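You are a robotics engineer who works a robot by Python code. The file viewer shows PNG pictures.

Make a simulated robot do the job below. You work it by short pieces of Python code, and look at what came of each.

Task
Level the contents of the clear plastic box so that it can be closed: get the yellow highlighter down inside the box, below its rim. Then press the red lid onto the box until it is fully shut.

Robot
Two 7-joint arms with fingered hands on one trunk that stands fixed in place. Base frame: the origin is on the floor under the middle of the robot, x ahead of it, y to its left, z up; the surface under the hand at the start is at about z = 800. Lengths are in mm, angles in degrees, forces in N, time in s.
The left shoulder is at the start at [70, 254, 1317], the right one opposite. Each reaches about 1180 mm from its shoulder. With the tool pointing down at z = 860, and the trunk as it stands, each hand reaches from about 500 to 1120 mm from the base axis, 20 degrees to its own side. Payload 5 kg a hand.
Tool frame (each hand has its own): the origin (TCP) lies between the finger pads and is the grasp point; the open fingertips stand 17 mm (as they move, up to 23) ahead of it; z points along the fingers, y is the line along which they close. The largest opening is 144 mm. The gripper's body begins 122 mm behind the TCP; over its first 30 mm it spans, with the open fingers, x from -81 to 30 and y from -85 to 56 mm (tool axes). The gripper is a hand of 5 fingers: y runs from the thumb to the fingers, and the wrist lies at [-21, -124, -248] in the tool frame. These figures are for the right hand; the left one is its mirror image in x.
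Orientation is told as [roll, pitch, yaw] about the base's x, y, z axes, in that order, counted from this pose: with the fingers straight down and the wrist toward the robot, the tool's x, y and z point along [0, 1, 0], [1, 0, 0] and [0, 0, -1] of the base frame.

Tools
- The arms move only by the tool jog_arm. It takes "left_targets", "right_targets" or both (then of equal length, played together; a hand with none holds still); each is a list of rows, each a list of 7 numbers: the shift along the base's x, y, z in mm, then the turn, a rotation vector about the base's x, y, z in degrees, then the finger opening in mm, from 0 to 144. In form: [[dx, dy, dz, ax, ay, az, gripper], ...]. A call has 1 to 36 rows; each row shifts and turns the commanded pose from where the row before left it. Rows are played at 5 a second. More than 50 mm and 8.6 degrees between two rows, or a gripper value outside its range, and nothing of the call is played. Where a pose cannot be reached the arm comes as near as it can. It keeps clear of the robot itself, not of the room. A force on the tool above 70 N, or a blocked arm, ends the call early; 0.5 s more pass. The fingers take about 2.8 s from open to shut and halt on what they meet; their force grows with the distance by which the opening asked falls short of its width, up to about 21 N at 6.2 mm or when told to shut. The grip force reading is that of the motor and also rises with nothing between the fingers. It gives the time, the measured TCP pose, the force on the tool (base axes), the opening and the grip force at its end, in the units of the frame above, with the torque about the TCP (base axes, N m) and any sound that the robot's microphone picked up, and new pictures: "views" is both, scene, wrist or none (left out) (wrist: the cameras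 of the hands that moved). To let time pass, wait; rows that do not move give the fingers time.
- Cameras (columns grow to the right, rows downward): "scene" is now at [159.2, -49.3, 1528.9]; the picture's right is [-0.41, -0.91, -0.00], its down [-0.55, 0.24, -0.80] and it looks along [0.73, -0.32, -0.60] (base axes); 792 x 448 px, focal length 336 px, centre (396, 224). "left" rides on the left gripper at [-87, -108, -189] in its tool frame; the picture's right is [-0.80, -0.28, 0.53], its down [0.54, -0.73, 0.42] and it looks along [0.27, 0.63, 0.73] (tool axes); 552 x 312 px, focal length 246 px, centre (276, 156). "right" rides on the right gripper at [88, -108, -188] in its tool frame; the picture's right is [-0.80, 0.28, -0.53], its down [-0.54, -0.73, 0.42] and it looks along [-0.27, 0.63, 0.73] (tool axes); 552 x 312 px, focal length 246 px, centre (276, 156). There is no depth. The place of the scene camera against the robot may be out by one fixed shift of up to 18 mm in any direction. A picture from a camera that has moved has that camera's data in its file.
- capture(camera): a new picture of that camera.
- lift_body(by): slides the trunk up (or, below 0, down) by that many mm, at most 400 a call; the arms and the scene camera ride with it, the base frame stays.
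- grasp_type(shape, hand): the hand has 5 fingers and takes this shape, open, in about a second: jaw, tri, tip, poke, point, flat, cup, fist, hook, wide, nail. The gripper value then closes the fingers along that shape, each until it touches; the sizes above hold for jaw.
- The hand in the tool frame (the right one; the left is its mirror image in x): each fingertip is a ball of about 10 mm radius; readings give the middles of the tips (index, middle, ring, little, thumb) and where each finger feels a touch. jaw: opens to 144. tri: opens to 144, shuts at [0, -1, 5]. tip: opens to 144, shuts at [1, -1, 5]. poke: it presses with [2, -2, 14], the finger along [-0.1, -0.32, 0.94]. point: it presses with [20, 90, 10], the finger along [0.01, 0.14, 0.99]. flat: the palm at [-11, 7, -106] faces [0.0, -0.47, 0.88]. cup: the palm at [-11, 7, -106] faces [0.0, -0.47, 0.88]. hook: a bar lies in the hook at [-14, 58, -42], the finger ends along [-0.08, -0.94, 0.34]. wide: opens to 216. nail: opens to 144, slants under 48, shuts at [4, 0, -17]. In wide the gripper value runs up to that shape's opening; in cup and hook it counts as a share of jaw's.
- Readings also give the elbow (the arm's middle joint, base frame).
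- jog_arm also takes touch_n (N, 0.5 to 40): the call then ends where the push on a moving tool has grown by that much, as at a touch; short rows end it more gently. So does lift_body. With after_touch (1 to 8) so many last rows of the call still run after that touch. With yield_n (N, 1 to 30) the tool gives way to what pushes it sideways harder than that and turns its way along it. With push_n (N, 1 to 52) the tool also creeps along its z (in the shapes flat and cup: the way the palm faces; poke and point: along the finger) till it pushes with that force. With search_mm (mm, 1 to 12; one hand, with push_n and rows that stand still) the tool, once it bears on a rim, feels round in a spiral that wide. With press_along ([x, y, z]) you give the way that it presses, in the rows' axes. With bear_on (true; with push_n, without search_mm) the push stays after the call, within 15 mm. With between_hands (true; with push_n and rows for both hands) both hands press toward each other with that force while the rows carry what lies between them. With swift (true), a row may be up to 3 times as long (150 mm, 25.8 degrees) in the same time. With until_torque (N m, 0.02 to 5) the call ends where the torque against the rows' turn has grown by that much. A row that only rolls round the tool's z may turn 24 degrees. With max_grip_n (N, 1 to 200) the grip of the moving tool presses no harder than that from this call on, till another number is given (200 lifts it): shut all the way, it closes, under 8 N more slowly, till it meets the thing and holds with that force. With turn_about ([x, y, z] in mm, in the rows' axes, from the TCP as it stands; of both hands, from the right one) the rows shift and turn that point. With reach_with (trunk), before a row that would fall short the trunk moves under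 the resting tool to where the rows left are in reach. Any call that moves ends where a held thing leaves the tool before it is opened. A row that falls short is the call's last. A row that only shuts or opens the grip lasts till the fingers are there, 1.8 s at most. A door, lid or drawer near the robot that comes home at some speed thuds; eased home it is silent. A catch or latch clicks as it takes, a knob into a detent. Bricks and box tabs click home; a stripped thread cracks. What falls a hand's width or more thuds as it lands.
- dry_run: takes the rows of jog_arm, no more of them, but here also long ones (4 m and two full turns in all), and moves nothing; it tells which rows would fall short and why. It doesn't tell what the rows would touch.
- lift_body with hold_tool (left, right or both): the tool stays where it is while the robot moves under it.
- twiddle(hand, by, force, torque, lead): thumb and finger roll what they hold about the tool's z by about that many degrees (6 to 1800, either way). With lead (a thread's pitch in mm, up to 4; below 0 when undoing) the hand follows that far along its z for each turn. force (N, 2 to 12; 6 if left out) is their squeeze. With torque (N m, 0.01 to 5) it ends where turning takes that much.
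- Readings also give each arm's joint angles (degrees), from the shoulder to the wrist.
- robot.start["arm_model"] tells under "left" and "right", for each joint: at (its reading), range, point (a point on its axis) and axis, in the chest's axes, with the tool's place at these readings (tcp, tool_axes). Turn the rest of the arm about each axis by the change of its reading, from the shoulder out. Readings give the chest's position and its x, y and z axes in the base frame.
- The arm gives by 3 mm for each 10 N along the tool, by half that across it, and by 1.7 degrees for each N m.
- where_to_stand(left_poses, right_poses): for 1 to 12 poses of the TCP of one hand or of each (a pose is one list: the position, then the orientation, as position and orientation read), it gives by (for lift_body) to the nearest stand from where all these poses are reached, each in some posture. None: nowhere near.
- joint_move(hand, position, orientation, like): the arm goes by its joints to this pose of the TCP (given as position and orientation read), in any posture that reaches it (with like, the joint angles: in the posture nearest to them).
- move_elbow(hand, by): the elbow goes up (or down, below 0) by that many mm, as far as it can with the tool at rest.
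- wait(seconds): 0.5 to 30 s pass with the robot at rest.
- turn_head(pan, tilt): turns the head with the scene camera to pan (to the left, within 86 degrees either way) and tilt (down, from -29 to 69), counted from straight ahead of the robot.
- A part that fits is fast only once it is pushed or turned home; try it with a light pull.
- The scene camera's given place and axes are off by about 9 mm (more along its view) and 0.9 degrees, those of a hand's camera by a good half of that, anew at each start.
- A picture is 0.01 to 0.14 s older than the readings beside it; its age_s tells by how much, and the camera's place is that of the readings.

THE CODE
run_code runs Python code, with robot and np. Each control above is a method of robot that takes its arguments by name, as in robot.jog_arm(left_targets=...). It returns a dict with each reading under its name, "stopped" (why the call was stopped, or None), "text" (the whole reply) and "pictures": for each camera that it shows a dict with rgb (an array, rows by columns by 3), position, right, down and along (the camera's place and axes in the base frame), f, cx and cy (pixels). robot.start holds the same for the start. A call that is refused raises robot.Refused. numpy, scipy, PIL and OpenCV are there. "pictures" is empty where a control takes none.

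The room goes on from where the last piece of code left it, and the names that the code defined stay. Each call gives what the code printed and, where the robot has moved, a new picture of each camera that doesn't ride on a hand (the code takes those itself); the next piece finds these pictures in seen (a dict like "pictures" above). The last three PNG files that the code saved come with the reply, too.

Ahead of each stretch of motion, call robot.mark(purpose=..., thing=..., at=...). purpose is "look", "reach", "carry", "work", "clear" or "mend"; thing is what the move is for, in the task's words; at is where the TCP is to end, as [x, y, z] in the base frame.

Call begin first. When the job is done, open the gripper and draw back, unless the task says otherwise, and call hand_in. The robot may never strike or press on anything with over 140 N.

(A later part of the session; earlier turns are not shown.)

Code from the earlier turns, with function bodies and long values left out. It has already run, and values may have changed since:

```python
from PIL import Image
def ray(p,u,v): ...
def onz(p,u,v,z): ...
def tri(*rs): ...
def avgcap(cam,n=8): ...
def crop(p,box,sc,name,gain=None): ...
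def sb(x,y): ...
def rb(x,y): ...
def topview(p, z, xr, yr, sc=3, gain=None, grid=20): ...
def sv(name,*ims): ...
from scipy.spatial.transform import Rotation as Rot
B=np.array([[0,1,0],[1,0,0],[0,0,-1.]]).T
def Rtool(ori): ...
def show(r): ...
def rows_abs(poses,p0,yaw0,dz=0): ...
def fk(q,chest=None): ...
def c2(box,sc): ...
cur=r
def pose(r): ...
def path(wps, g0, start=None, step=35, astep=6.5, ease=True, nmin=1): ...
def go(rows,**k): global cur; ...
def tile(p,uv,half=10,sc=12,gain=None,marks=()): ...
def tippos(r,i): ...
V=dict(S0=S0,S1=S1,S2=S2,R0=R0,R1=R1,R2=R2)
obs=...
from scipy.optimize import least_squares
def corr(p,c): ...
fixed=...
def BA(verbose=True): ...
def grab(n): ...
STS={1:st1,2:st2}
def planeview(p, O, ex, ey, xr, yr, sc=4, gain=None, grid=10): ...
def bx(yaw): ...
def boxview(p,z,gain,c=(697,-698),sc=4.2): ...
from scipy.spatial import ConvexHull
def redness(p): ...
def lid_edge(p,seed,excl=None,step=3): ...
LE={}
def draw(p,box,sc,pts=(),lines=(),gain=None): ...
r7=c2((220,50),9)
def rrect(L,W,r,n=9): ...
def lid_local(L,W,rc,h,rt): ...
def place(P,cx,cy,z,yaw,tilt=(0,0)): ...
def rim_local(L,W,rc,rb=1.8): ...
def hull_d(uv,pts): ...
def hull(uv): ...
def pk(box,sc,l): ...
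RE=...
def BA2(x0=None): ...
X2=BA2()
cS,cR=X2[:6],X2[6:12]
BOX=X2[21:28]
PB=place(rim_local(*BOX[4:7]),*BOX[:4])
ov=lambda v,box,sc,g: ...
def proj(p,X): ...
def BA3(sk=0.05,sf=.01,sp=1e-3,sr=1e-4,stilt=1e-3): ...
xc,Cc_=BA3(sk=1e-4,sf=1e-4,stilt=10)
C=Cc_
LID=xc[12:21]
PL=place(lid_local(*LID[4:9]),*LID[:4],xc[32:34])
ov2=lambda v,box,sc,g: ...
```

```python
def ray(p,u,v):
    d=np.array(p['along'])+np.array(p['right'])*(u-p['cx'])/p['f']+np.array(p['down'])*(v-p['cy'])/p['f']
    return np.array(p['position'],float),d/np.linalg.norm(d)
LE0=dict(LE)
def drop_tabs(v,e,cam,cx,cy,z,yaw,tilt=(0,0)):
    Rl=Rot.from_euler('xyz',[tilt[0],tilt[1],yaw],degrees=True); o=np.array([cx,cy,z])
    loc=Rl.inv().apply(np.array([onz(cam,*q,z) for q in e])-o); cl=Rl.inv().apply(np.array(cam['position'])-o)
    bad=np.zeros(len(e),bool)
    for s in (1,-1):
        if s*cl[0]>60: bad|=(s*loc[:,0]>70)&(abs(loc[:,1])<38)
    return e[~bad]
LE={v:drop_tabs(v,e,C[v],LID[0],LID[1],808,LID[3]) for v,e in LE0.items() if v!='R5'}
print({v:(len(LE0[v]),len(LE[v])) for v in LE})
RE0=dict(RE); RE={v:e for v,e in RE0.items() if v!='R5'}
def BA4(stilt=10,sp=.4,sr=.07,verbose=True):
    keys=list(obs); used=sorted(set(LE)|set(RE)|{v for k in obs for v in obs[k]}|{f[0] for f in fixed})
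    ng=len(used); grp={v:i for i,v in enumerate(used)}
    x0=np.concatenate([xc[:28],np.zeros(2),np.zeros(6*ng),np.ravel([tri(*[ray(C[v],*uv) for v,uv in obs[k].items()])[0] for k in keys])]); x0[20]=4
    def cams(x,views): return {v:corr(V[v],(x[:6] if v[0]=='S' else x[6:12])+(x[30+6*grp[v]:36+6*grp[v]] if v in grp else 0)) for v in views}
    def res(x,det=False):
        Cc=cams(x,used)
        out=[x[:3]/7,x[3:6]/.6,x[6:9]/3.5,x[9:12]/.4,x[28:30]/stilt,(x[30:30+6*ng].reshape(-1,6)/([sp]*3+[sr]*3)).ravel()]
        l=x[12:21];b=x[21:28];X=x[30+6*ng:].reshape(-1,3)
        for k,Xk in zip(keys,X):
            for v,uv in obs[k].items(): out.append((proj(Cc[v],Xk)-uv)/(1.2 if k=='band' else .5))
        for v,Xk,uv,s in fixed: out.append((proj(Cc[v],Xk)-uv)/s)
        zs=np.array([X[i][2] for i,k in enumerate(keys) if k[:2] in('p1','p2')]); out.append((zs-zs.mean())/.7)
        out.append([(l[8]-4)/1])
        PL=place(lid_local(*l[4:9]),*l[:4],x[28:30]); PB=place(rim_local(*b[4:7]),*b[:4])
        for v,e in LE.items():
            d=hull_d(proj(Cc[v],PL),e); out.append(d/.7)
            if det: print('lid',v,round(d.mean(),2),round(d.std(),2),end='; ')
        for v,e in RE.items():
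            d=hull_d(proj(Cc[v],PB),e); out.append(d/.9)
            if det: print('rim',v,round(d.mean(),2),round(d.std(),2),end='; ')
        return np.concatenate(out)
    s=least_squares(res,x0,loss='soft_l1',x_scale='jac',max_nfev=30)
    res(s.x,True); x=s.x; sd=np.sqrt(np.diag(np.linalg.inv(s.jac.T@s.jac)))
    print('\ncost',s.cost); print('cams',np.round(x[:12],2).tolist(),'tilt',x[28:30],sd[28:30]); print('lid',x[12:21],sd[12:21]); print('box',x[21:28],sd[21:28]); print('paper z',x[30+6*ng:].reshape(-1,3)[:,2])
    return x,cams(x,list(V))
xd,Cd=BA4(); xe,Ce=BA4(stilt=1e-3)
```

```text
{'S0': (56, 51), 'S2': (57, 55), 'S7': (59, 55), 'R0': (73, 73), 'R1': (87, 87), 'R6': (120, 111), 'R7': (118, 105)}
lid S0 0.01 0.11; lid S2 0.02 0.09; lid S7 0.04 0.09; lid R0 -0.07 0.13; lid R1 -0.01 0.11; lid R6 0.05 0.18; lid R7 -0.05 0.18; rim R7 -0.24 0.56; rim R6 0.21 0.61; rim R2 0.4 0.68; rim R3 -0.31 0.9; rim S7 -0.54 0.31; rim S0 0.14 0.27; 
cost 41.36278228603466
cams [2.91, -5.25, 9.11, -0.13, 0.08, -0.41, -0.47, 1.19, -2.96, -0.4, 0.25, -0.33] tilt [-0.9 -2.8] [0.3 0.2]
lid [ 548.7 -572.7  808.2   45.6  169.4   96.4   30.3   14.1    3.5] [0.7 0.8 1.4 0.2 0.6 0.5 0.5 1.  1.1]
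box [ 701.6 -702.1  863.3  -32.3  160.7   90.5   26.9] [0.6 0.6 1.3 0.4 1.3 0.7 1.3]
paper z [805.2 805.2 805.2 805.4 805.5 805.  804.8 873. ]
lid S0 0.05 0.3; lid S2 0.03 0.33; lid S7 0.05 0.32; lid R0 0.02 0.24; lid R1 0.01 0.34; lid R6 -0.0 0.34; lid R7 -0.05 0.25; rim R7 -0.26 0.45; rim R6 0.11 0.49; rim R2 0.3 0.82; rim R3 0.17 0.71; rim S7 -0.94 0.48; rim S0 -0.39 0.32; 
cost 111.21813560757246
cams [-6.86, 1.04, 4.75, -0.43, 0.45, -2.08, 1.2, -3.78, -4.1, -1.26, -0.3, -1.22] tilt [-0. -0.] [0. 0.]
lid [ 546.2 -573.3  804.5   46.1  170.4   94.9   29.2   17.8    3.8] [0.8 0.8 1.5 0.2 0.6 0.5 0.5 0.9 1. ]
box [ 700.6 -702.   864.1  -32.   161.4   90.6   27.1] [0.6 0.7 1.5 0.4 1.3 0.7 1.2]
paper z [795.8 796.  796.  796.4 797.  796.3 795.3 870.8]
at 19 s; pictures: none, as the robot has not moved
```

```python
C=Cd; cS,cR=xd[:6],xd[6:12]; LID=xd[12:21]; BOX=xd[21:28]; LT=xd[28:30]
RL=Rot.from_euler('xyz',[LT[0]*.7,LT[1],LID[3]],degrees=True)
Rt=RL.as_matrix()@np.diag([1,-1,-1.])
ori=Rot.from_matrix(Rt@B.T).as_euler('xyz',degrees=True)
G=LID[:3]+RL.apply([0,0,12.5]); print(ori,G)
robot.mark(purpose='reach',thing='red lid',at=[float(v) for v in G])
rows=path([((672,-678,912),(0,0,36),50),((585,-603,908),(ori[0]/2,0,-22),100),((G[0]+1,G[1]-1,872),ori,118),(G+[0,0,3],ori,118)],32,step=22,astep=7)
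rows.append([0,0,0,0,0,0,118])
print(np.round(rows,1)); d=robot.dry_run(right_targets=rows); print(d['text'])
assert 'every row' in d['text']
go(rows)
S8,R8=grab(8)
PL=place(lid_local(*LID[4:9]),*LID[:4],LT)
sv('a.png',draw(S8,(470,190,630,330),6,lines=[(hull(proj(S8,PL)),(0,0,255))],gain=(20,235)))
sv('r.png',draw(R8,(100,80,420,312),4,lines=[(hull(proj(R8,PL)),(0,0,255))]))
```

```text
[  2.8  -0.7 -44.5] [ 548.2 -573.   820.7]
[[ -4.6   4.    2.7   0.   -0.   -3.4  35.1]
 [ -8.4   7.4   4.8   0.1  -0.   -6.2  40.7]
 [ -8.5   7.5   3.5   0.1  -0.   -6.2  46.3]
 [ -8.7   7.6   0.8   0.1  -0.   -6.2  51.8]
 [ -8.9   7.7  -0.1   0.2   0.   -6.2  57.1]
 [ -9.    7.9  -0.1   0.2   0.   -6.2  62.4]
 [ -9.1   7.9  -0.2   0.2   0.   -6.2  67.7]
 [ -9.2   8.   -0.3   0.2   0.   -6.2  73. ]
 [ -9.3   8.   -0.4   0.2   0.   -6.2  78.3]
 [ -9.4   8.1  -0.5   0.2   0.   -6.2  83.6]
 [ -9.4   8.1  -0.6   0.2   0.   -6.2  88.9]
 [ -9.5   8.   -0.7   0.2   0.   -6.2  94.2]
 [ -9.5   8.   -0.9   0.2   0.   -6.2  99.5]
 [-11.2   9.1  -3.9   0.2  -0.3  -6.1 104.5]
 [-12.6  10.1  -9.4   0.2  -0.4  -6.1 109.4]
 [ -9.9   7.9 -12.6   0.2  -0.4  -6.1 114.3]
 [ -3.3   2.7 -13.6   0.2  -0.3  -4.6 118. ]
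 [ -0.6   0.6 -17.5   0.    0.    0.  118. ]
 [ -0.2   0.2 -17.    0.    0.    0.  118. ]
 [ -0.    0.  -10.3   0.    0.    0.  118. ]
 [  0.    0.    0.    0.    0.    0.  118. ]]
every row is in reach
right fingertips at the last pose, as now bent (base frame): [[573.0, -581.0, 820.0], [556.0, -600.0, 819.0], [511.0, -593.0, 905.0], [497.0, -604.0, 910.0], [527.0, -553.0, 820.0]]
stopped None
time_s 23.2
right_position [544.2, -572.2, 824.9]
right_orientation [3.1, -0.7, -44.3]
right_wrist_force [-0.4, 0.2, -0.2]
right_moment [-0.01, -0.01, -0.02]
right_grip_width 119.1
right_gripper_force 0.1
right_fingertips [[12.3, 68.6, 5.4], [-11.9, 68.6, 6.1], [-34.6, -10.1, -78.6], [-51.9, -12.5, -88.3], [0.5, -71.0, 4.0]]
right_joint angles [-18.0, 118.9, -17.9, 129.5, 38.0, -50.2, 121.8]
right_elbow [170.0, -667.6, 1383.6]
chest position [5.7, -3.3, 1185.9]
at 23 s; pictures: scene, a.png, r.png
```

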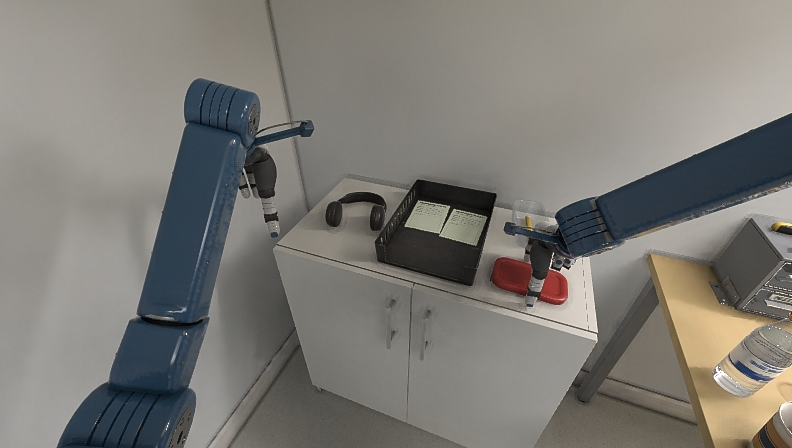

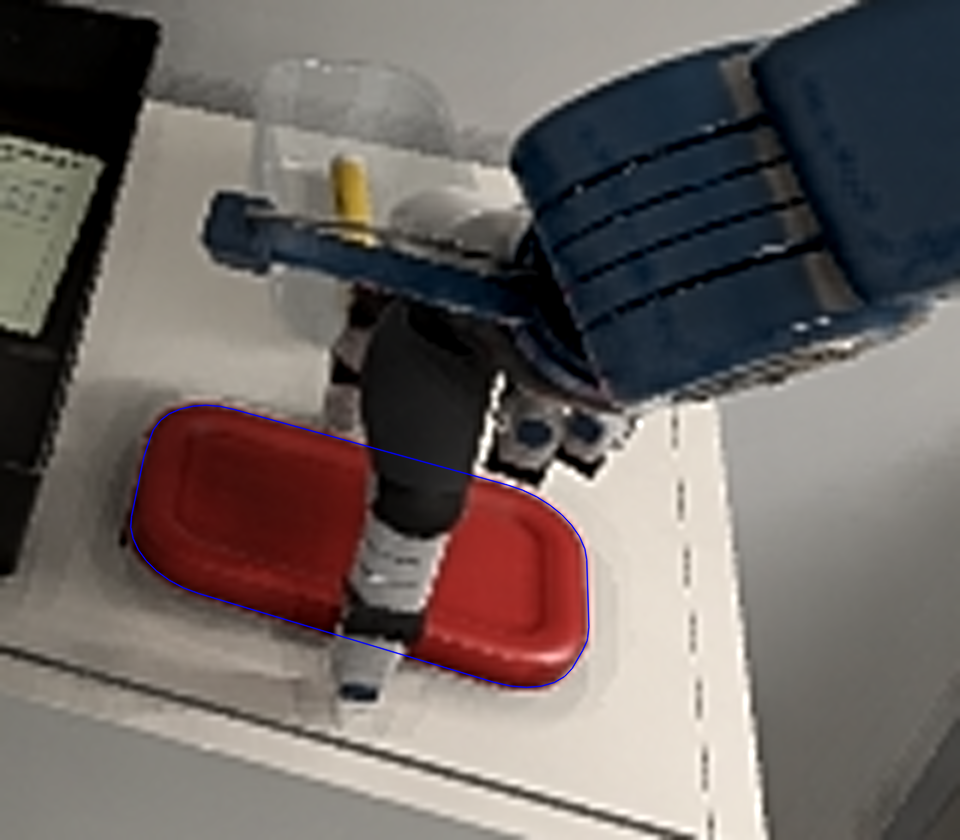

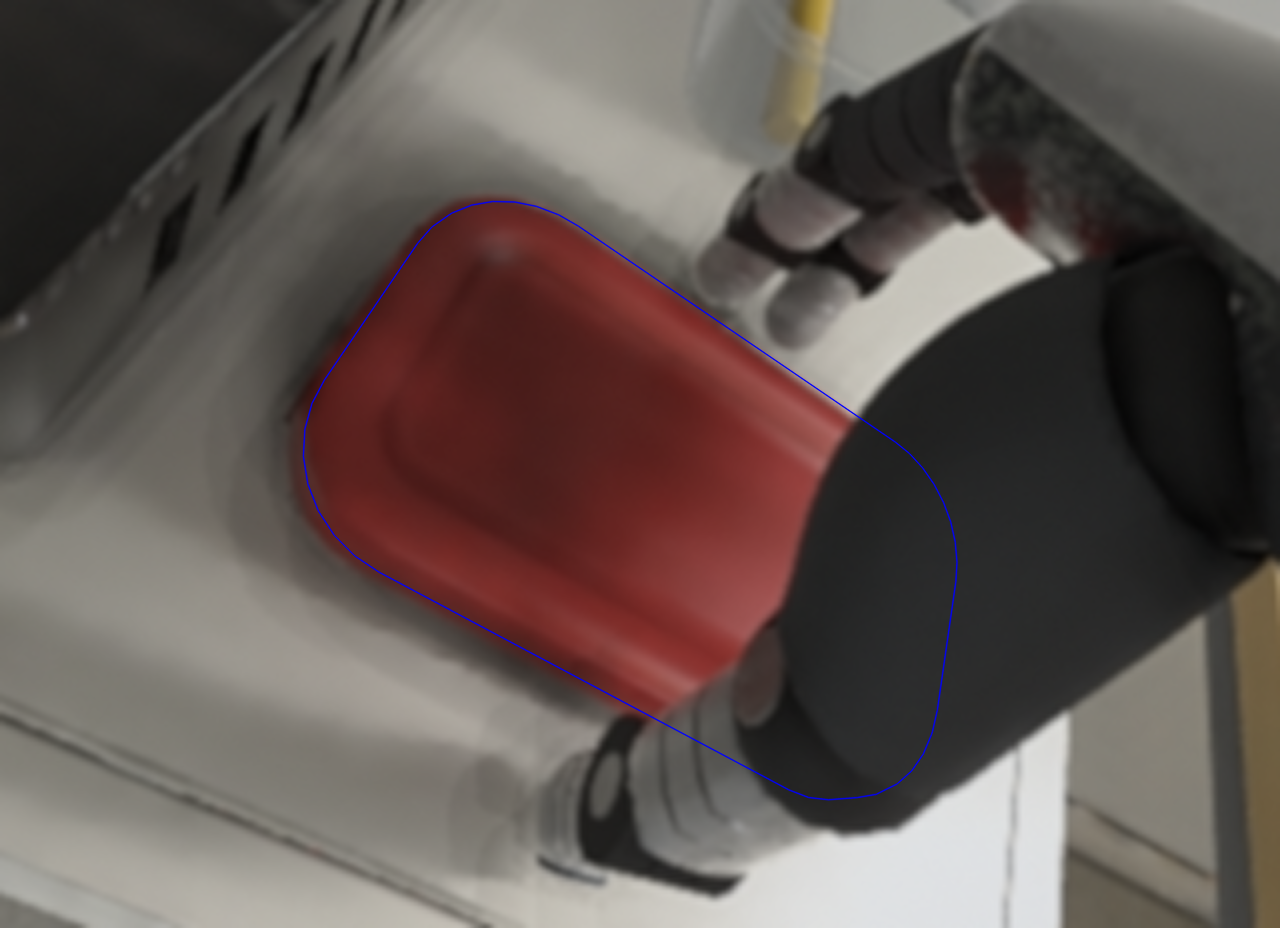

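```python
e=lid_edge(V['R8'],proj(R8,LID[:3]+RL.apply([30,0,12])))
PL=place(lid_local(*LID[4:9]),*LID[:4],LT)
d=hull_d(proj(R8,PL),e[:,:2]); k=(abs(d)<4.5)&(e[:,2]>50)&(e[:,0]<305)&~((e[:,0]>245)&(e[:,1]>245))
e=e[k][:,:2]; loc=RL.inv().apply(np.array([onz(R8,*q,815) for q in e])-LID[:3]); e=e[~((loc[:,0]>70)&(abs(loc[:,1])<33))]
LE['R8']=e
xf,Cf=BA4()
C=Cf; cS,cR=xf[:6],xf[6:12]; LID=xf[12:21]; BOX=xf[21:28]; LT=xf[28:30]
PL=place(lid_local(*LID[4:9]),*LID[:4],LT)
sv('r.png',draw(V['R8'],(150,110,350,290),6,pts=e,lines=[(hull(proj(C['R8'],PL)),(0,0,255))],gain=(0,170)))
print(xf[30:30+6*12].reshape(-1,6).round(2).tolist())
T=Rtool(cur['right_orientation']); print('lid in tool',T.T@(LID[:3]-cur['right_position']))
print({k:np.round(v,4) for k,v in V['R8'].items() if k!='rgb'})
```

```text
lid S0 0.01 0.1; lid S2 0.02 0.08; lid S7 0.04 0.09; lid R0 -0.11 0.15; lid R1 -0.07 0.13; lid R6 0.05 0.17; lid R7 -0.05 0.18; lid R8 0.01 0.56; rim R7 -0.22 0.58; rim R6 0.19 0.71; rim R2 0.4 0.65; rim R3 -0.33 1.0; rim S7 -0.57 0.36; rim S0 0.12 0.3; 
cost 57.076369191722975
cams [3.07, -5.55, 10.05, -0.07, 0.07, -0.26, 0.04, 0.87, -2.18, -0.36, 0.2, -0.17] tilt [-1. -3.] [0.3 0.2]
lid [ 549.5 -571.8  808.9   45.4  169.    96.5   30.2   13.8    3.3] [0.5 0.7 1.4 0.2 0.6 0.5 0.5 1.  1.2]
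box [ 701.8 -701.6  863.9  -32.4  160.5   90.1   27. ] [0.6 0.6 1.3 0.4 1.2 0.7 1.3]
paper z [805.9 805.9 805.9 806.1 806.1 805.7 805.7 872.9]
[[-0.05, 0.07, -0.12, -0.03, -0.03, -0.03], [-0.12, -0.2, -0.12, 0.04, -0.02, 0.04], [-0.02, 0.11, 0.15, -0.01, 0.0, 0.02], [-0.18, 0.14, -0.12, -0.03, -0.02, -0.0], [-0.06, -0.36, -0.04, 0.0, -0.01, -0.01], [0.2, 0.22, -0.18, 0.01, 0.06, 0.0], [0.28, -0.05, 1.19, 0.0, 0.04, -0.02], [-0.04, -0.01, 0.03, -0.01, -0.04, -0.01], [0.02, -0.03, -0.01, 0.01, 0.01, -0.01], [0.02, 0.01, 0.02, -0.0, 0.01, 0.01], [0.01, 0.02, -0.02, 0.0, 0.02, 0.01], [976.07, -495.01, 805.95, 904.75, -572.7, 805.88]]
lid in tool [ 3.1  3.3 16.2]
{'position': array([ 519.1, -439.4, 1015.6]), 'right': array([-0.4, -0.8,  0.5]), 'down': array([-0.9,  0.1, -0.5]), 'along': array([ 0.3, -0.6, -0.7]), 'f': np.float64(245.5), 'cx': np.float64(276.0), 'cy': np.float64(156.0), 'age_s': np.float64(0.094)}
at 23 s; pictures: r.png
```

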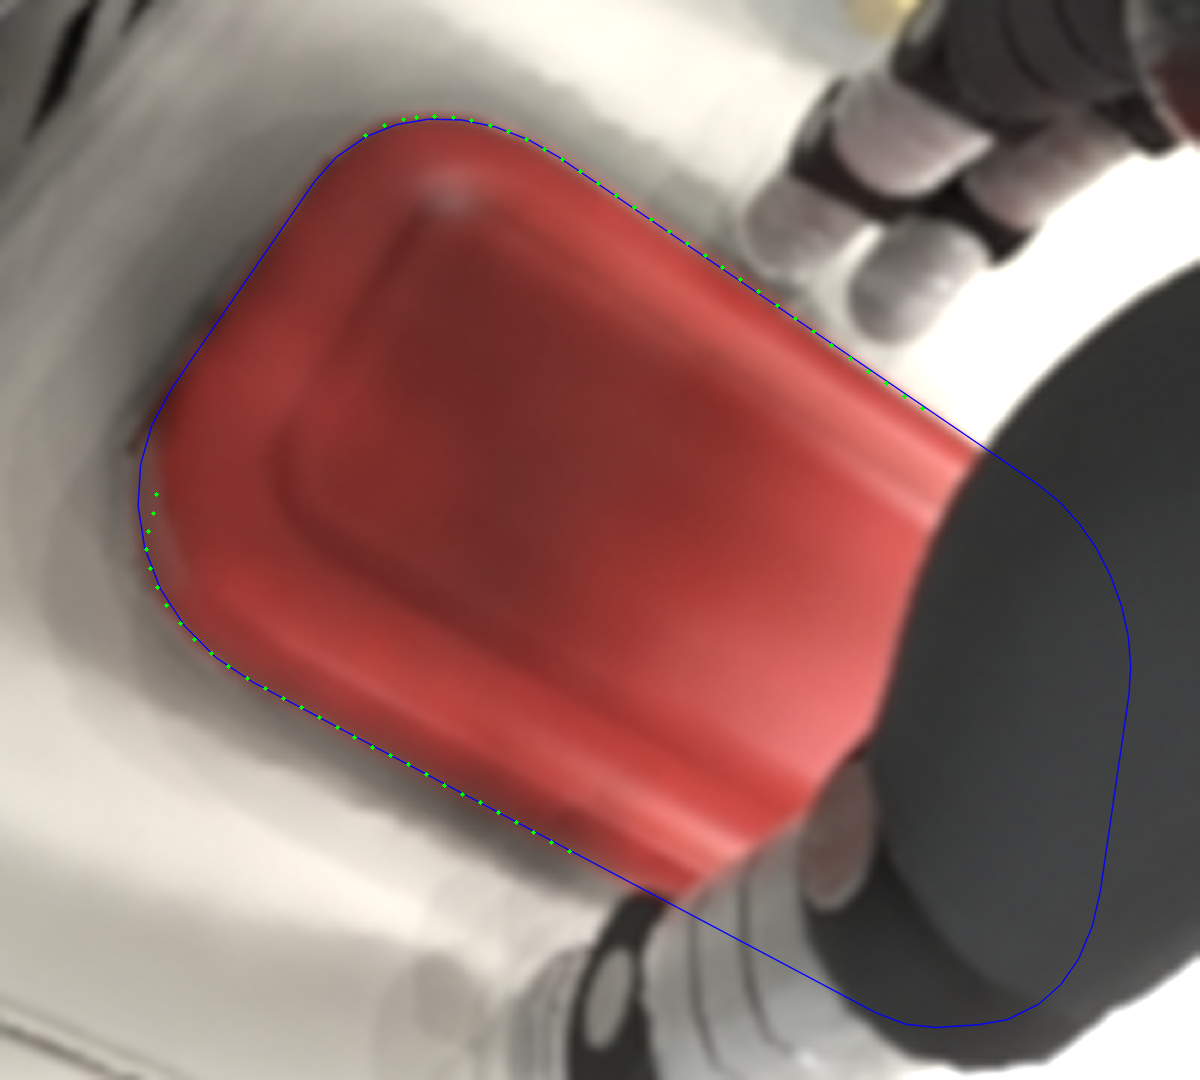

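```python
go([[3.0,-0.3,-3,0,0,0,112],[1.8,-0.2,-2,0,0,0,104],[0,0,0,0,0,0,97],[0,0,0,0,0,0,84],[0,0,0,0,0,0,84]],max_grip_n=12)
S9,R9=grab(9)
sv('a.png',draw(S9,(470,190,630,330),6,lines=[(hull(proj(S9,PL)),(0,0,255))],gain=(20,235)))
sv('r.png',draw(R9,(150,110,350,290),6,lines=[(hull(proj(R9,PL)),(0,0,255))],gain=(0,200)))
```

```text
stopped None
time_s 25.8
right_position [551.7, -573.3, 821.4]
right_orientation [3.1, -0.7, -44.3]
right_wrist_force [0.1, 0.5, 0.4]
right_moment [-0.03, 0.01, -0.01]
right_grip_width 93.2
right_gripper_force 12.0
right_fingertips [[12.1, 55.0, 5.2], [-12.3, 54.4, 5.3], [-35.2, -8.7, -88.0], [-51.1, -9.7, -96.6], [0.3, -58.9, 4.1]]
right_joint angles [-19.5, 118.3, -16.4, 128.7, 38.1, -50.4, 121.4]
right_elbow [170.7, -669.4, 1374.4]
chest position [5.7, -3.5, 1186.0]
  >> right_touch: [[12.2, 47.2, 6.8], [-12.2, 46.8, 5.6], -, -, [-0.2, -50.1, 4.5]]
at 26 s; pictures: scene, a.png, r.png
```

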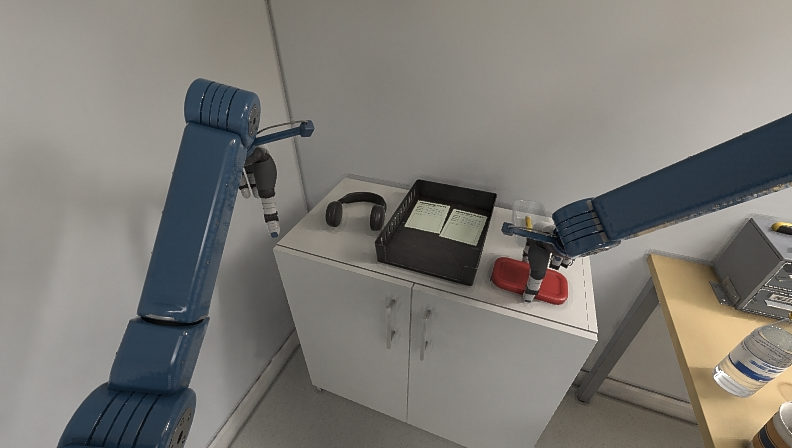

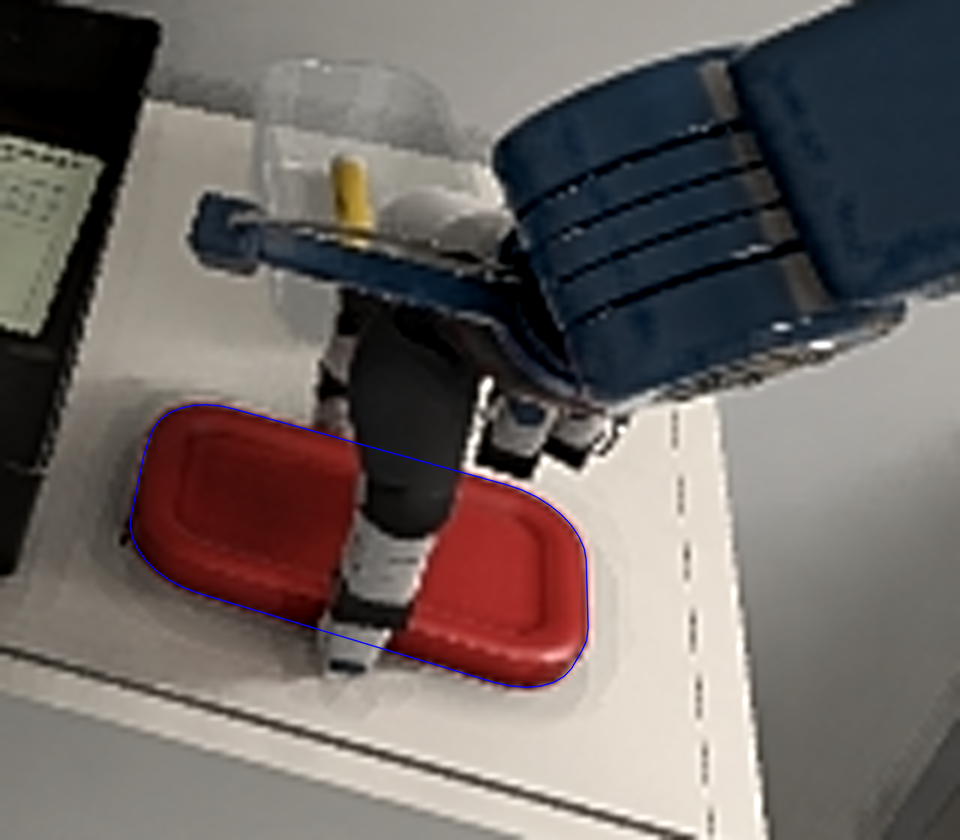

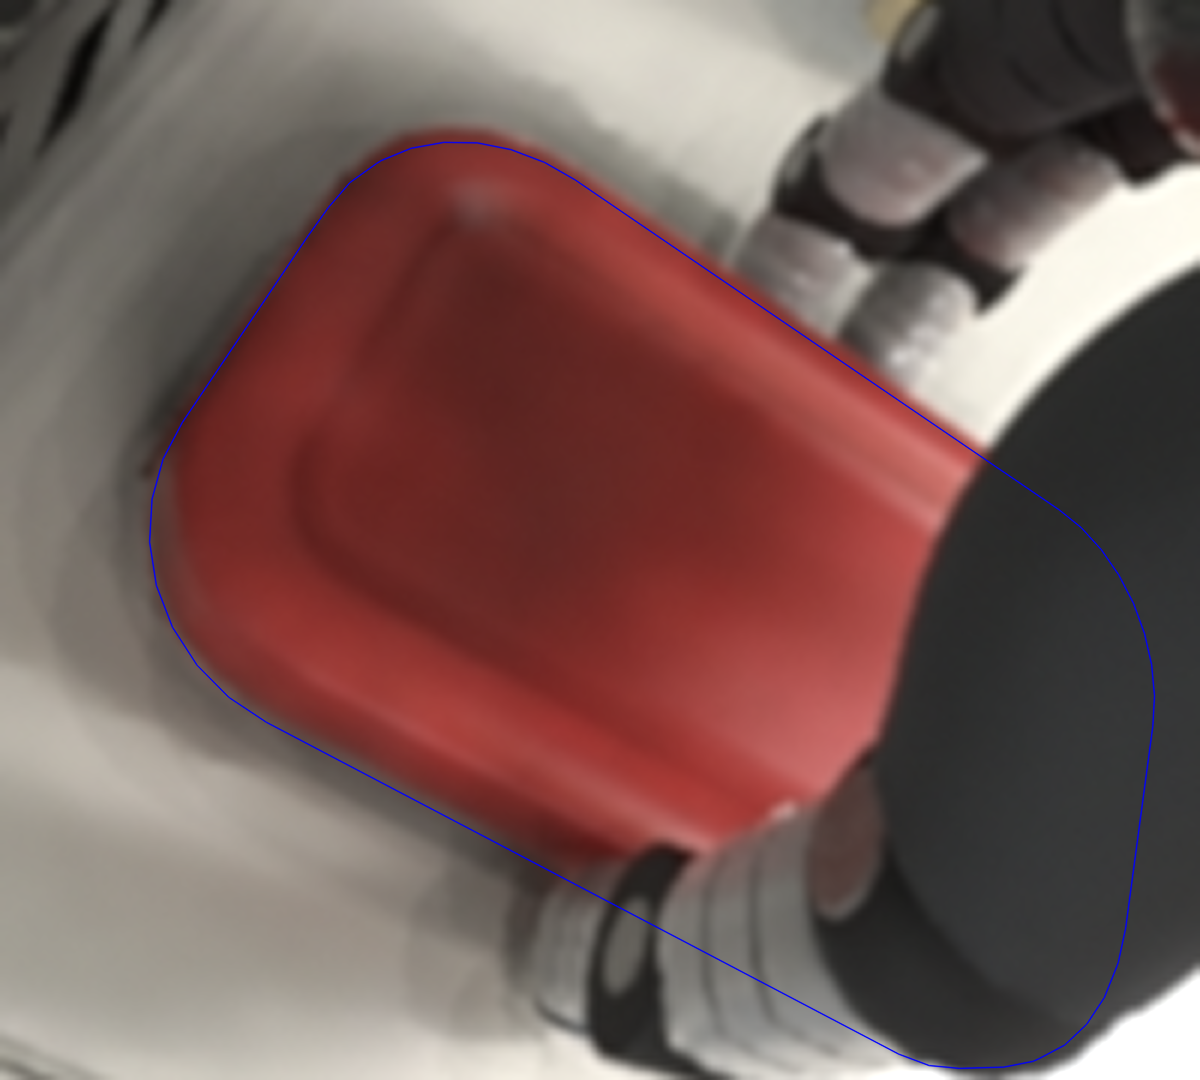

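```python
robot.mark(purpose='carry',thing='red lid',at=[702,-701,868])
rows=path([((552,-573.5,850),(3.1,-0.7,-44.3),84),((566,-585,900),(2,-0.5,-34),84),((640,-648,922),(0.5,0,12),84),((698,-698,920),(0,0,53),84),((702,-700.5,915),(0,0,57.6),84)],84,step=17,astep=6.5)
rows+= [[0,0,0,0,0,0,84]]
print(len(rows)); d=robot.dry_run(right_targets=rows); print(d['text'])
assert 'every row' in d['text']
go(rows)
S10,R10=grab(10)
PB=place(rim_local(*BOX[4:7]),*BOX[:4])
sv('a.png',draw(S10,(470,140,620,320),6,lines=[(hull(proj(S10,PB)),(0,0,255))],gain=(20,235)))
sv('r.png',draw(R10,(0,0,552,312),2))
sv('r2.png',draw(R10,(150,100,350,312),5,lines=[(hull(proj(R10,PB)),(0,0,255))],gain=(20,220)))
```

```text
23
every row is in reach
right fingertips at the last pose, as now bent (base frame): [[721.0, -647.0, 907.0], [741.0, -660.0, 908.0], [726.0, -726.0, 1001.0], [739.0, -735.0, 1009.0], [670.0, -750.0, 909.0]]
stopped None
time_s 30.8
right_position [698.9, -699.3, 913.7]
right_orientation [0.0, -0.1, 57.4]
right_wrist_force [-0.7, 0.4, 0.3]
right_moment [-0.03, 0.0, 0.02]
right_grip_width 93.0
right_gripper_force 11.9
right_fingertips [[12.1, 55.0, 5.2], [-12.0, 55.1, 5.7], [-35.2, -5.8, -93.1], [-53.0, -7.7, -99.3], [0.2, -58.7, 5.2]]
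right_joint angles [-48.0, 133.9, -12.7, 64.0, 20.6, 63.9, 68.4]
right_elbow [331.1, -595.7, 1376.2]
chest position [6.7, -4.5, 1187.6]
  >> right_touch: [[12.1, 46.7, 7.2], [-11.7, 46.6, 6.3], -, -, [1.1, -50.5, 4.7]]
at 31 s; pictures: scene, a.png, r.png, r2.png
```

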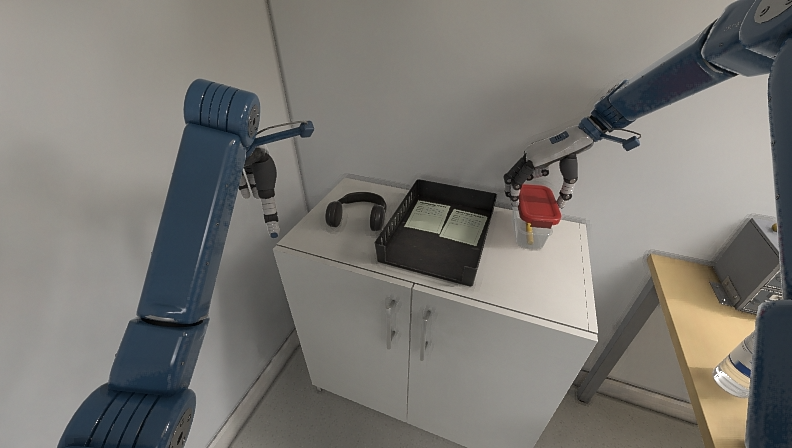

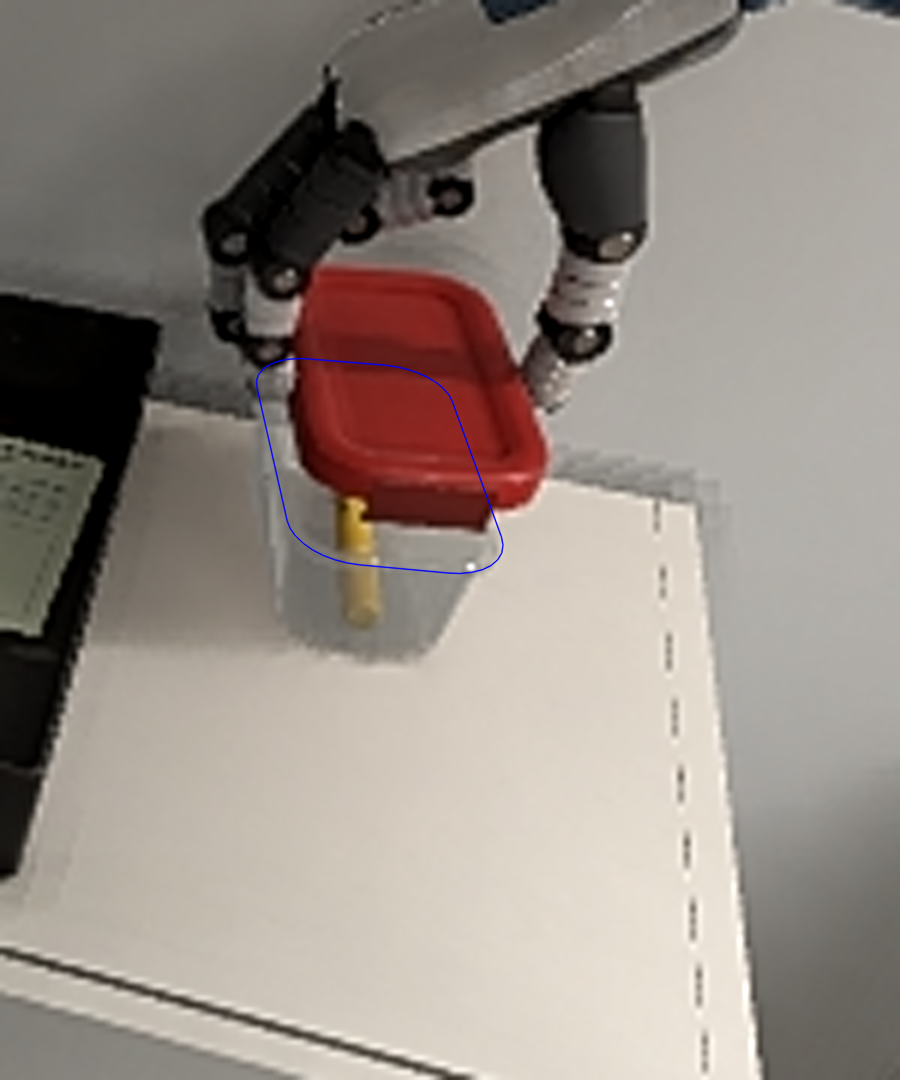

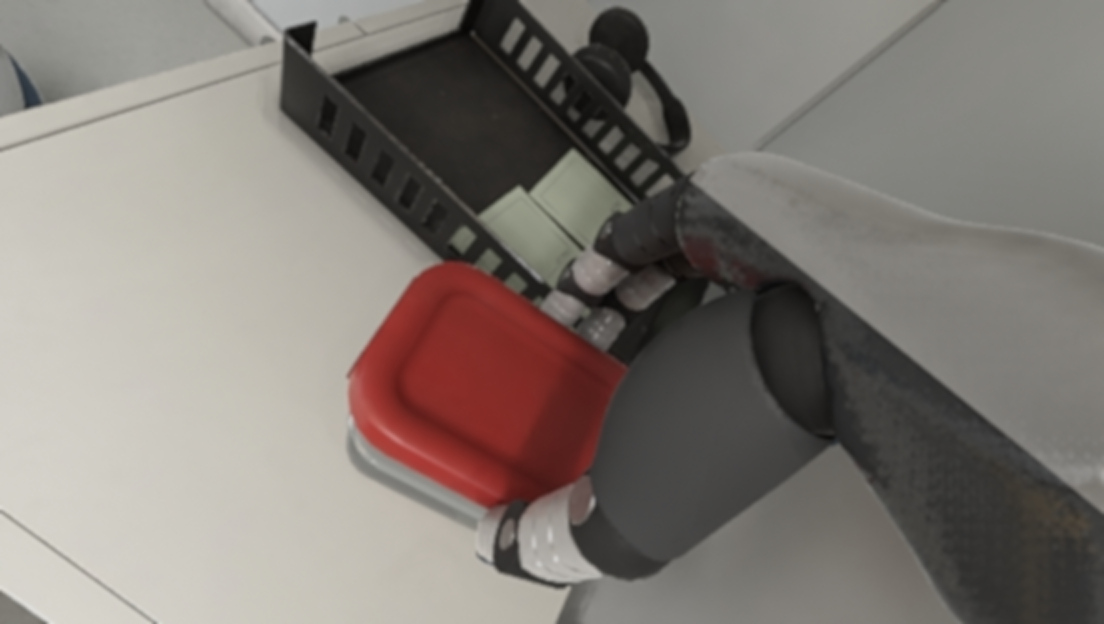

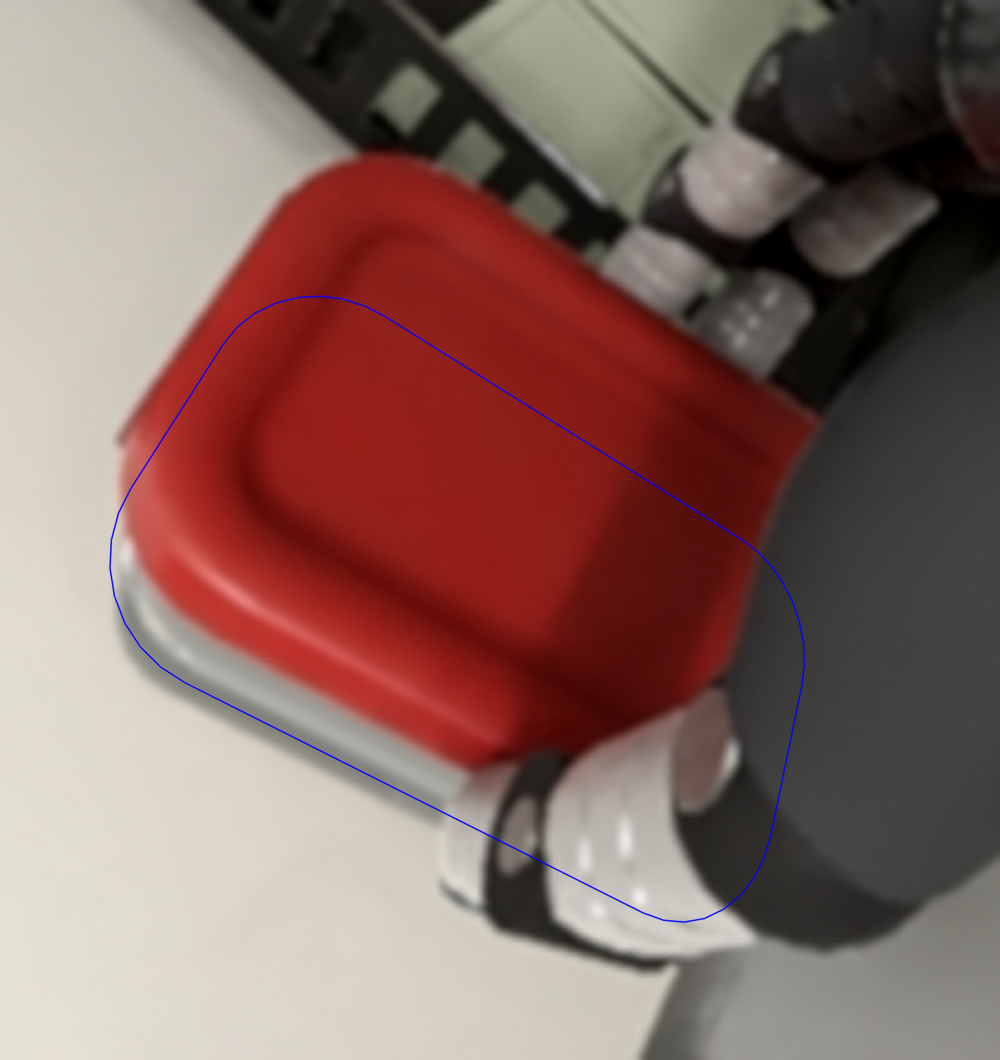

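```python
crop(S10,(512,195,568,255),17,'a.png',(10,225))
sv('b.png',draw(V['R5'],(0,160,50,200),12,gain=(10,230)),draw(V['R7'],(0,160,50,200),12,gain=(10,230)))
im1=np.concatenate([draw(V['S0'],(530,305,560,345),14,gain=(10,230)),draw(V['S7'],(546,270,576,310),14,gain=(10,230)),draw(V['S9'],(546,270,576,310),14,gain=(10,230))],1)
im2=draw(V['R1'],(225,205,295,255),18,gain=(10,230))
Image.fromarray(np.concatenate([im1,im2],0)).save('c.png')
```

```text
at 31 s; pictures: a.png, b.png, c.png
```

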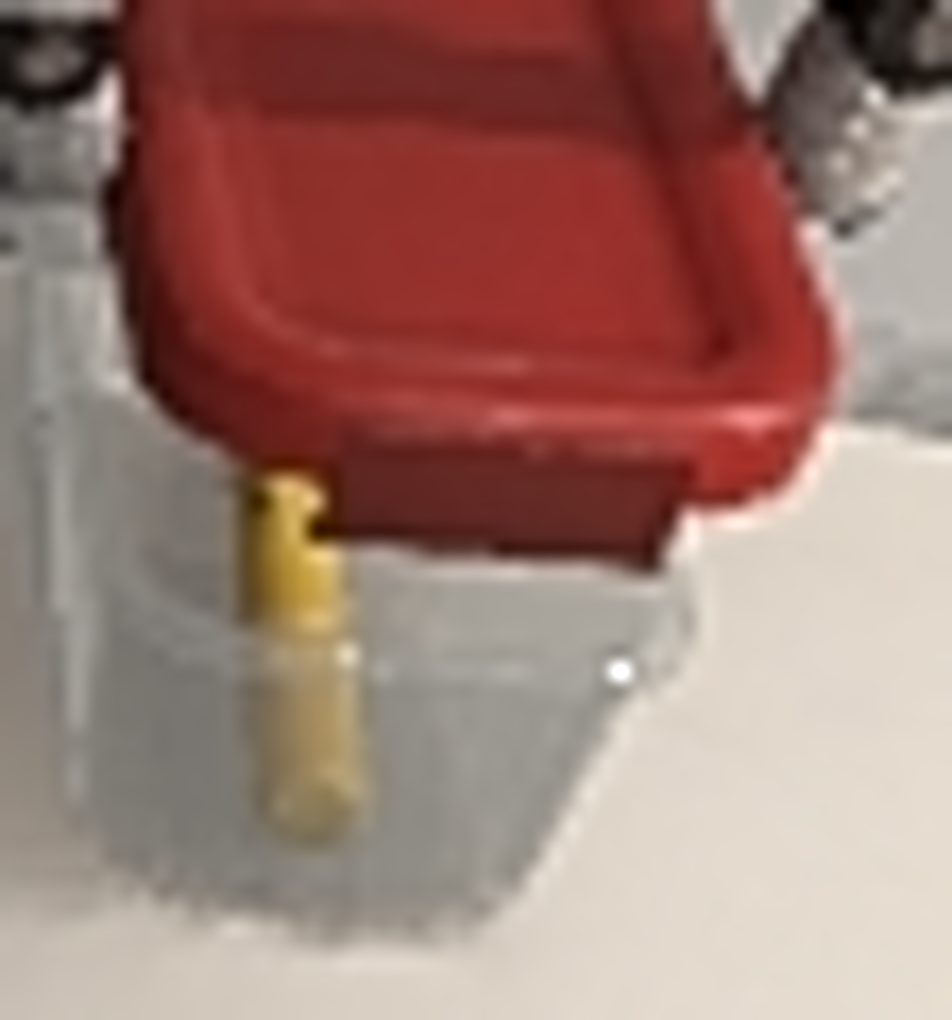

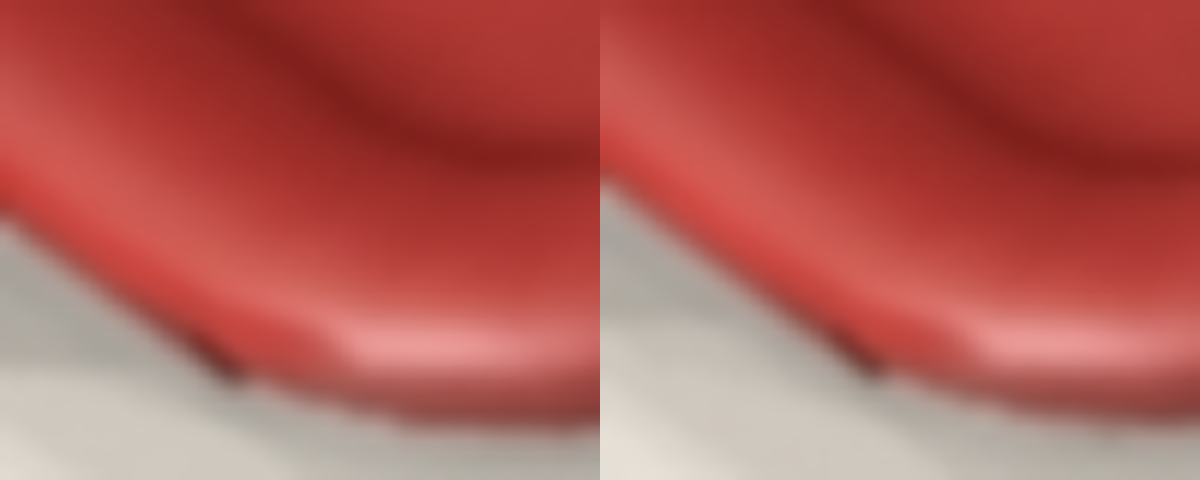

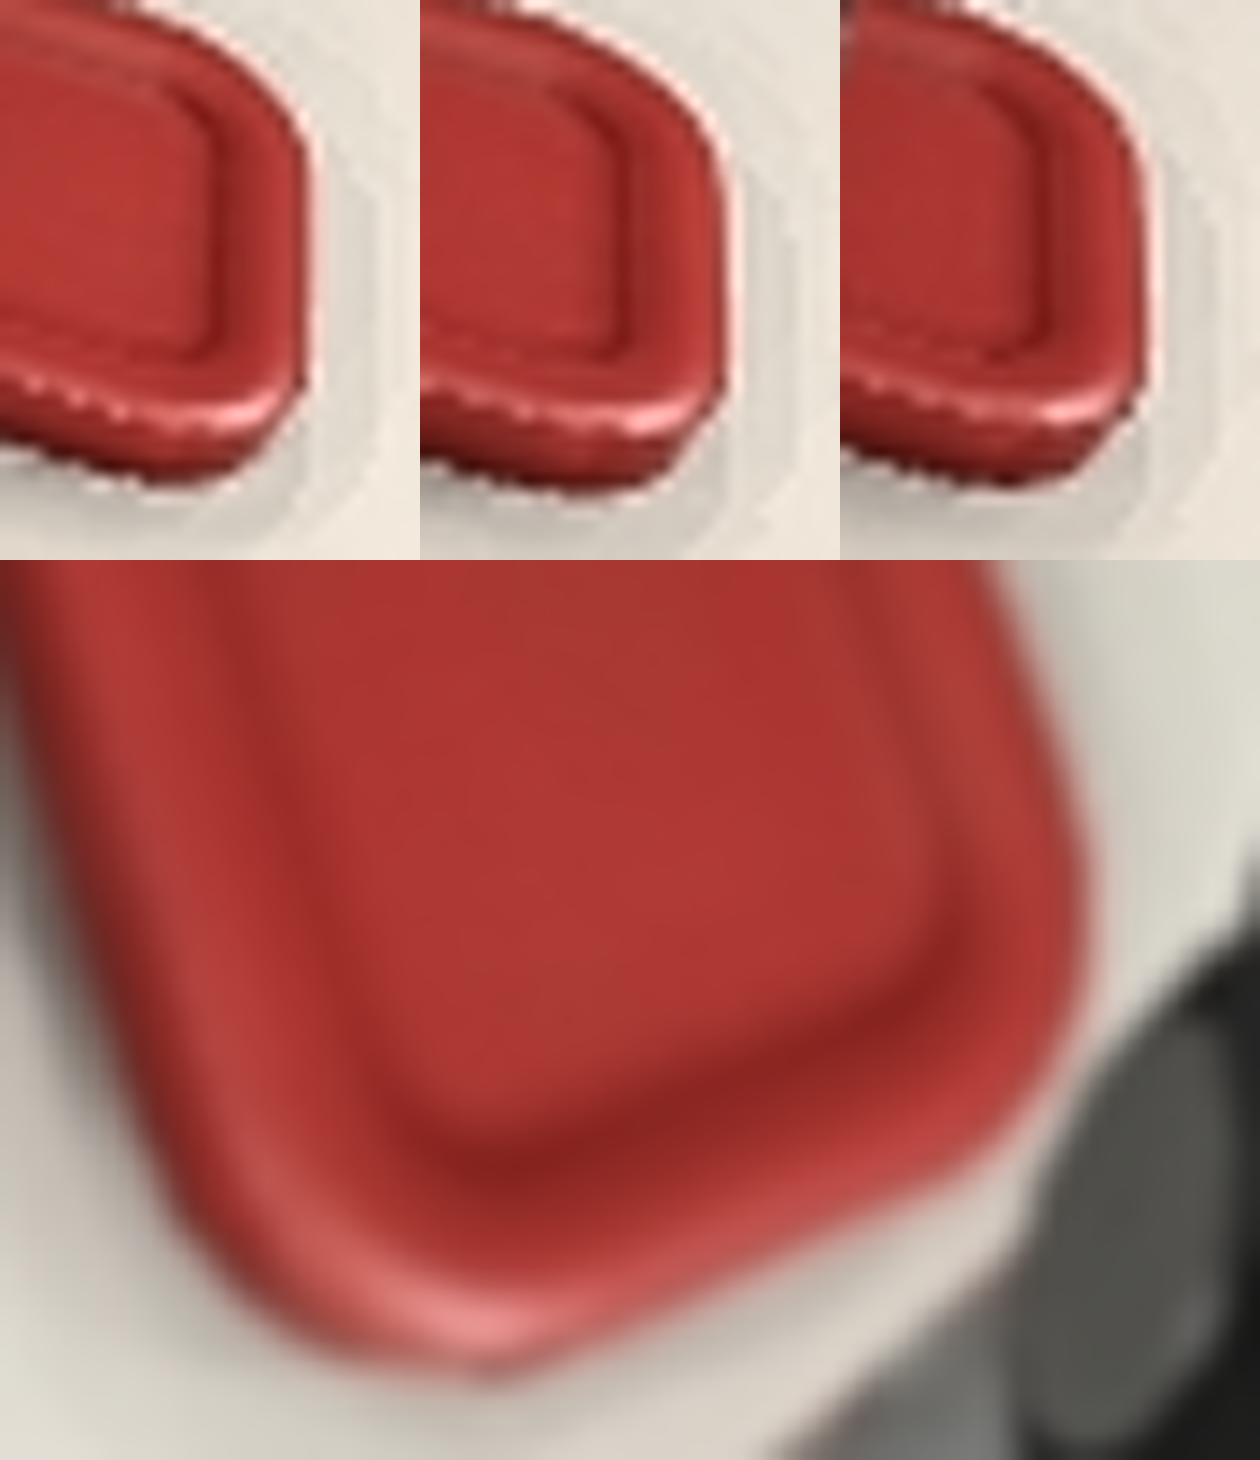

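```python
def lid_init(r):
    T=Rtool(r['right_orientation']); return np.array(r['right_position'])+T@INH[0], T@INH[1]
INH=(np.array([-2,-1.5,12.5]),np.diag([1,-1,-1.]))
Ploc=lid_local(*LID[4:9])
def held_edges(n,tol=4):
    c,Rm=lid_init(STS[n]); P=Ploc@Rm.T+c; out={}
    for v in ('R%d'%n,'S%d'%n):
        cam=C[v]; e=lid_edge(V[v],proj(cam,c+Rm@[45,0,12]),step=2 if v[0]=='R' else 1)[:,:2]
        d=hull_d(proj(cam,P),e); e=e[abs(d)<(tol if v[0]=='R' else 2.2)]
        tab=np.array([[x,y,z] for x in (84,87) for y in (-27,27) for z in (-13,9)])@Rm.T+c
        e=e[hull_d(proj(cam,tab),e)>1.5]
        if v[0]=='R': e=e[(e[:,0]<308)&~((e[:,0]>240)&(e[:,1]>225))]
        else:
            loc=(np.array([onz(cam,*q,c[2]+7) for q in e])-c)@Rm
            e=e[~((loc[:,1]<0)&(loc[:,0]<35)&(loc[:,0]>-95)&(abs(loc[:,1])>28))]
        out[v]=e
    return out
def fit_lid(n,E,cams=None,sw=1.):
    c,Rm=lid_init(STS[n]); cams=cams or C
    def res(x):
        R2_=Rm@Rot.from_rotvec(np.radians(x[3:6])).as_matrix(); P=Ploc@R2_.T+c+Rm@x[:3]
        return np.concatenate([hull_d(proj(cams[v],P),e)/(.4 if v[0]=='R' else .3/sw) for v,e in E.items()]+[x[:3]/[5,2,3],x[3:]/[1.5,4,2]])
    s=least_squares(res,np.zeros(6),loss='soft_l1'); x=s.x
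    R2_=Rm@Rot.from_rotvec(np.radians(x[3:6])).as_matrix(); c2_=c+Rm@x[:3]
    print('fit',x,'sd',np.sqrt(np.diag(np.linalg.inv(s.jac.T@s.jac))),'cost',round(s.cost,1),len(s.fun),'| centre',c2_,'rpy',Rot.from_matrix(R2_).as_euler('xyz',degrees=True))
    return c2_,R2_
E10=held_edges(10)
cl,Rl=fit_lid(10,E10); fit_lid(10,{'R10':E10['R10']}); fit_lid(10,{'S10':E10['S10']})
P=Ploc@Rl.T+cl
sv('a.png',draw(V['R10'],(160,120,330,280),5,pts=E10['R10'],lines=[(hull(proj(C['R10'],P)),(0,0,255))],gain=(10,220)),draw(V['S10'],(505,175,575,255),10,pts=E10['S10'],lines=[(hull(proj(C['S10'],P)),(0,0,255))],gain=(10,220)))
PB=place(rim_local(*BOX[4:7]),*BOX[:4])
eu,ev=bx(BOX[3])
def boxview(p,z,gain,sc=4.2,xr=(-60,60),yr=(-100,100)): return planeview(p,[BOX[0],BOX[1],z],-ev,-eu,xr,yr,sc,gain)
sv('b.png',*[boxview(C[v],863,(90,210),8,(10,62),(0,100)) for v in ('R6','R7','R10')])
sv('c.png',*[boxview(C[v],803,(90,210),8,(10,62),(0,100)) for v in ('R6','R7','R10')])
```

```text
fit [ 1.9 -0.4  2.4  0.2 -0.1 -0.6] sd [0.1 0.1 0.1 0.2 0.1 0.2] cost 80.6 179 | centre [ 698.5 -700.3  903.6] rpy [  0.1  -0.1 146.8]
fit [ 1.7 -1.5  0.4 -1.3 -0.7 -0.2] sd [0.1 0.7 1.5 1.1 0.5 0.3] cost 21.5 98 | centre [ 699.2 -699.5  901.6] rpy [ -1.4  -0.7 147.2]
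fit [-10.5   5.1  -7.2   1.8   1.8   0.1] sd [4.1 1.6 2.7 0.5 0.4 0.3] cost 33.9 87 | centre [ 705.9 -711.5  894. ] rpy [  1.7   1.8 147.5]
at 31 s; pictures: a.png, b.png, c.png
```

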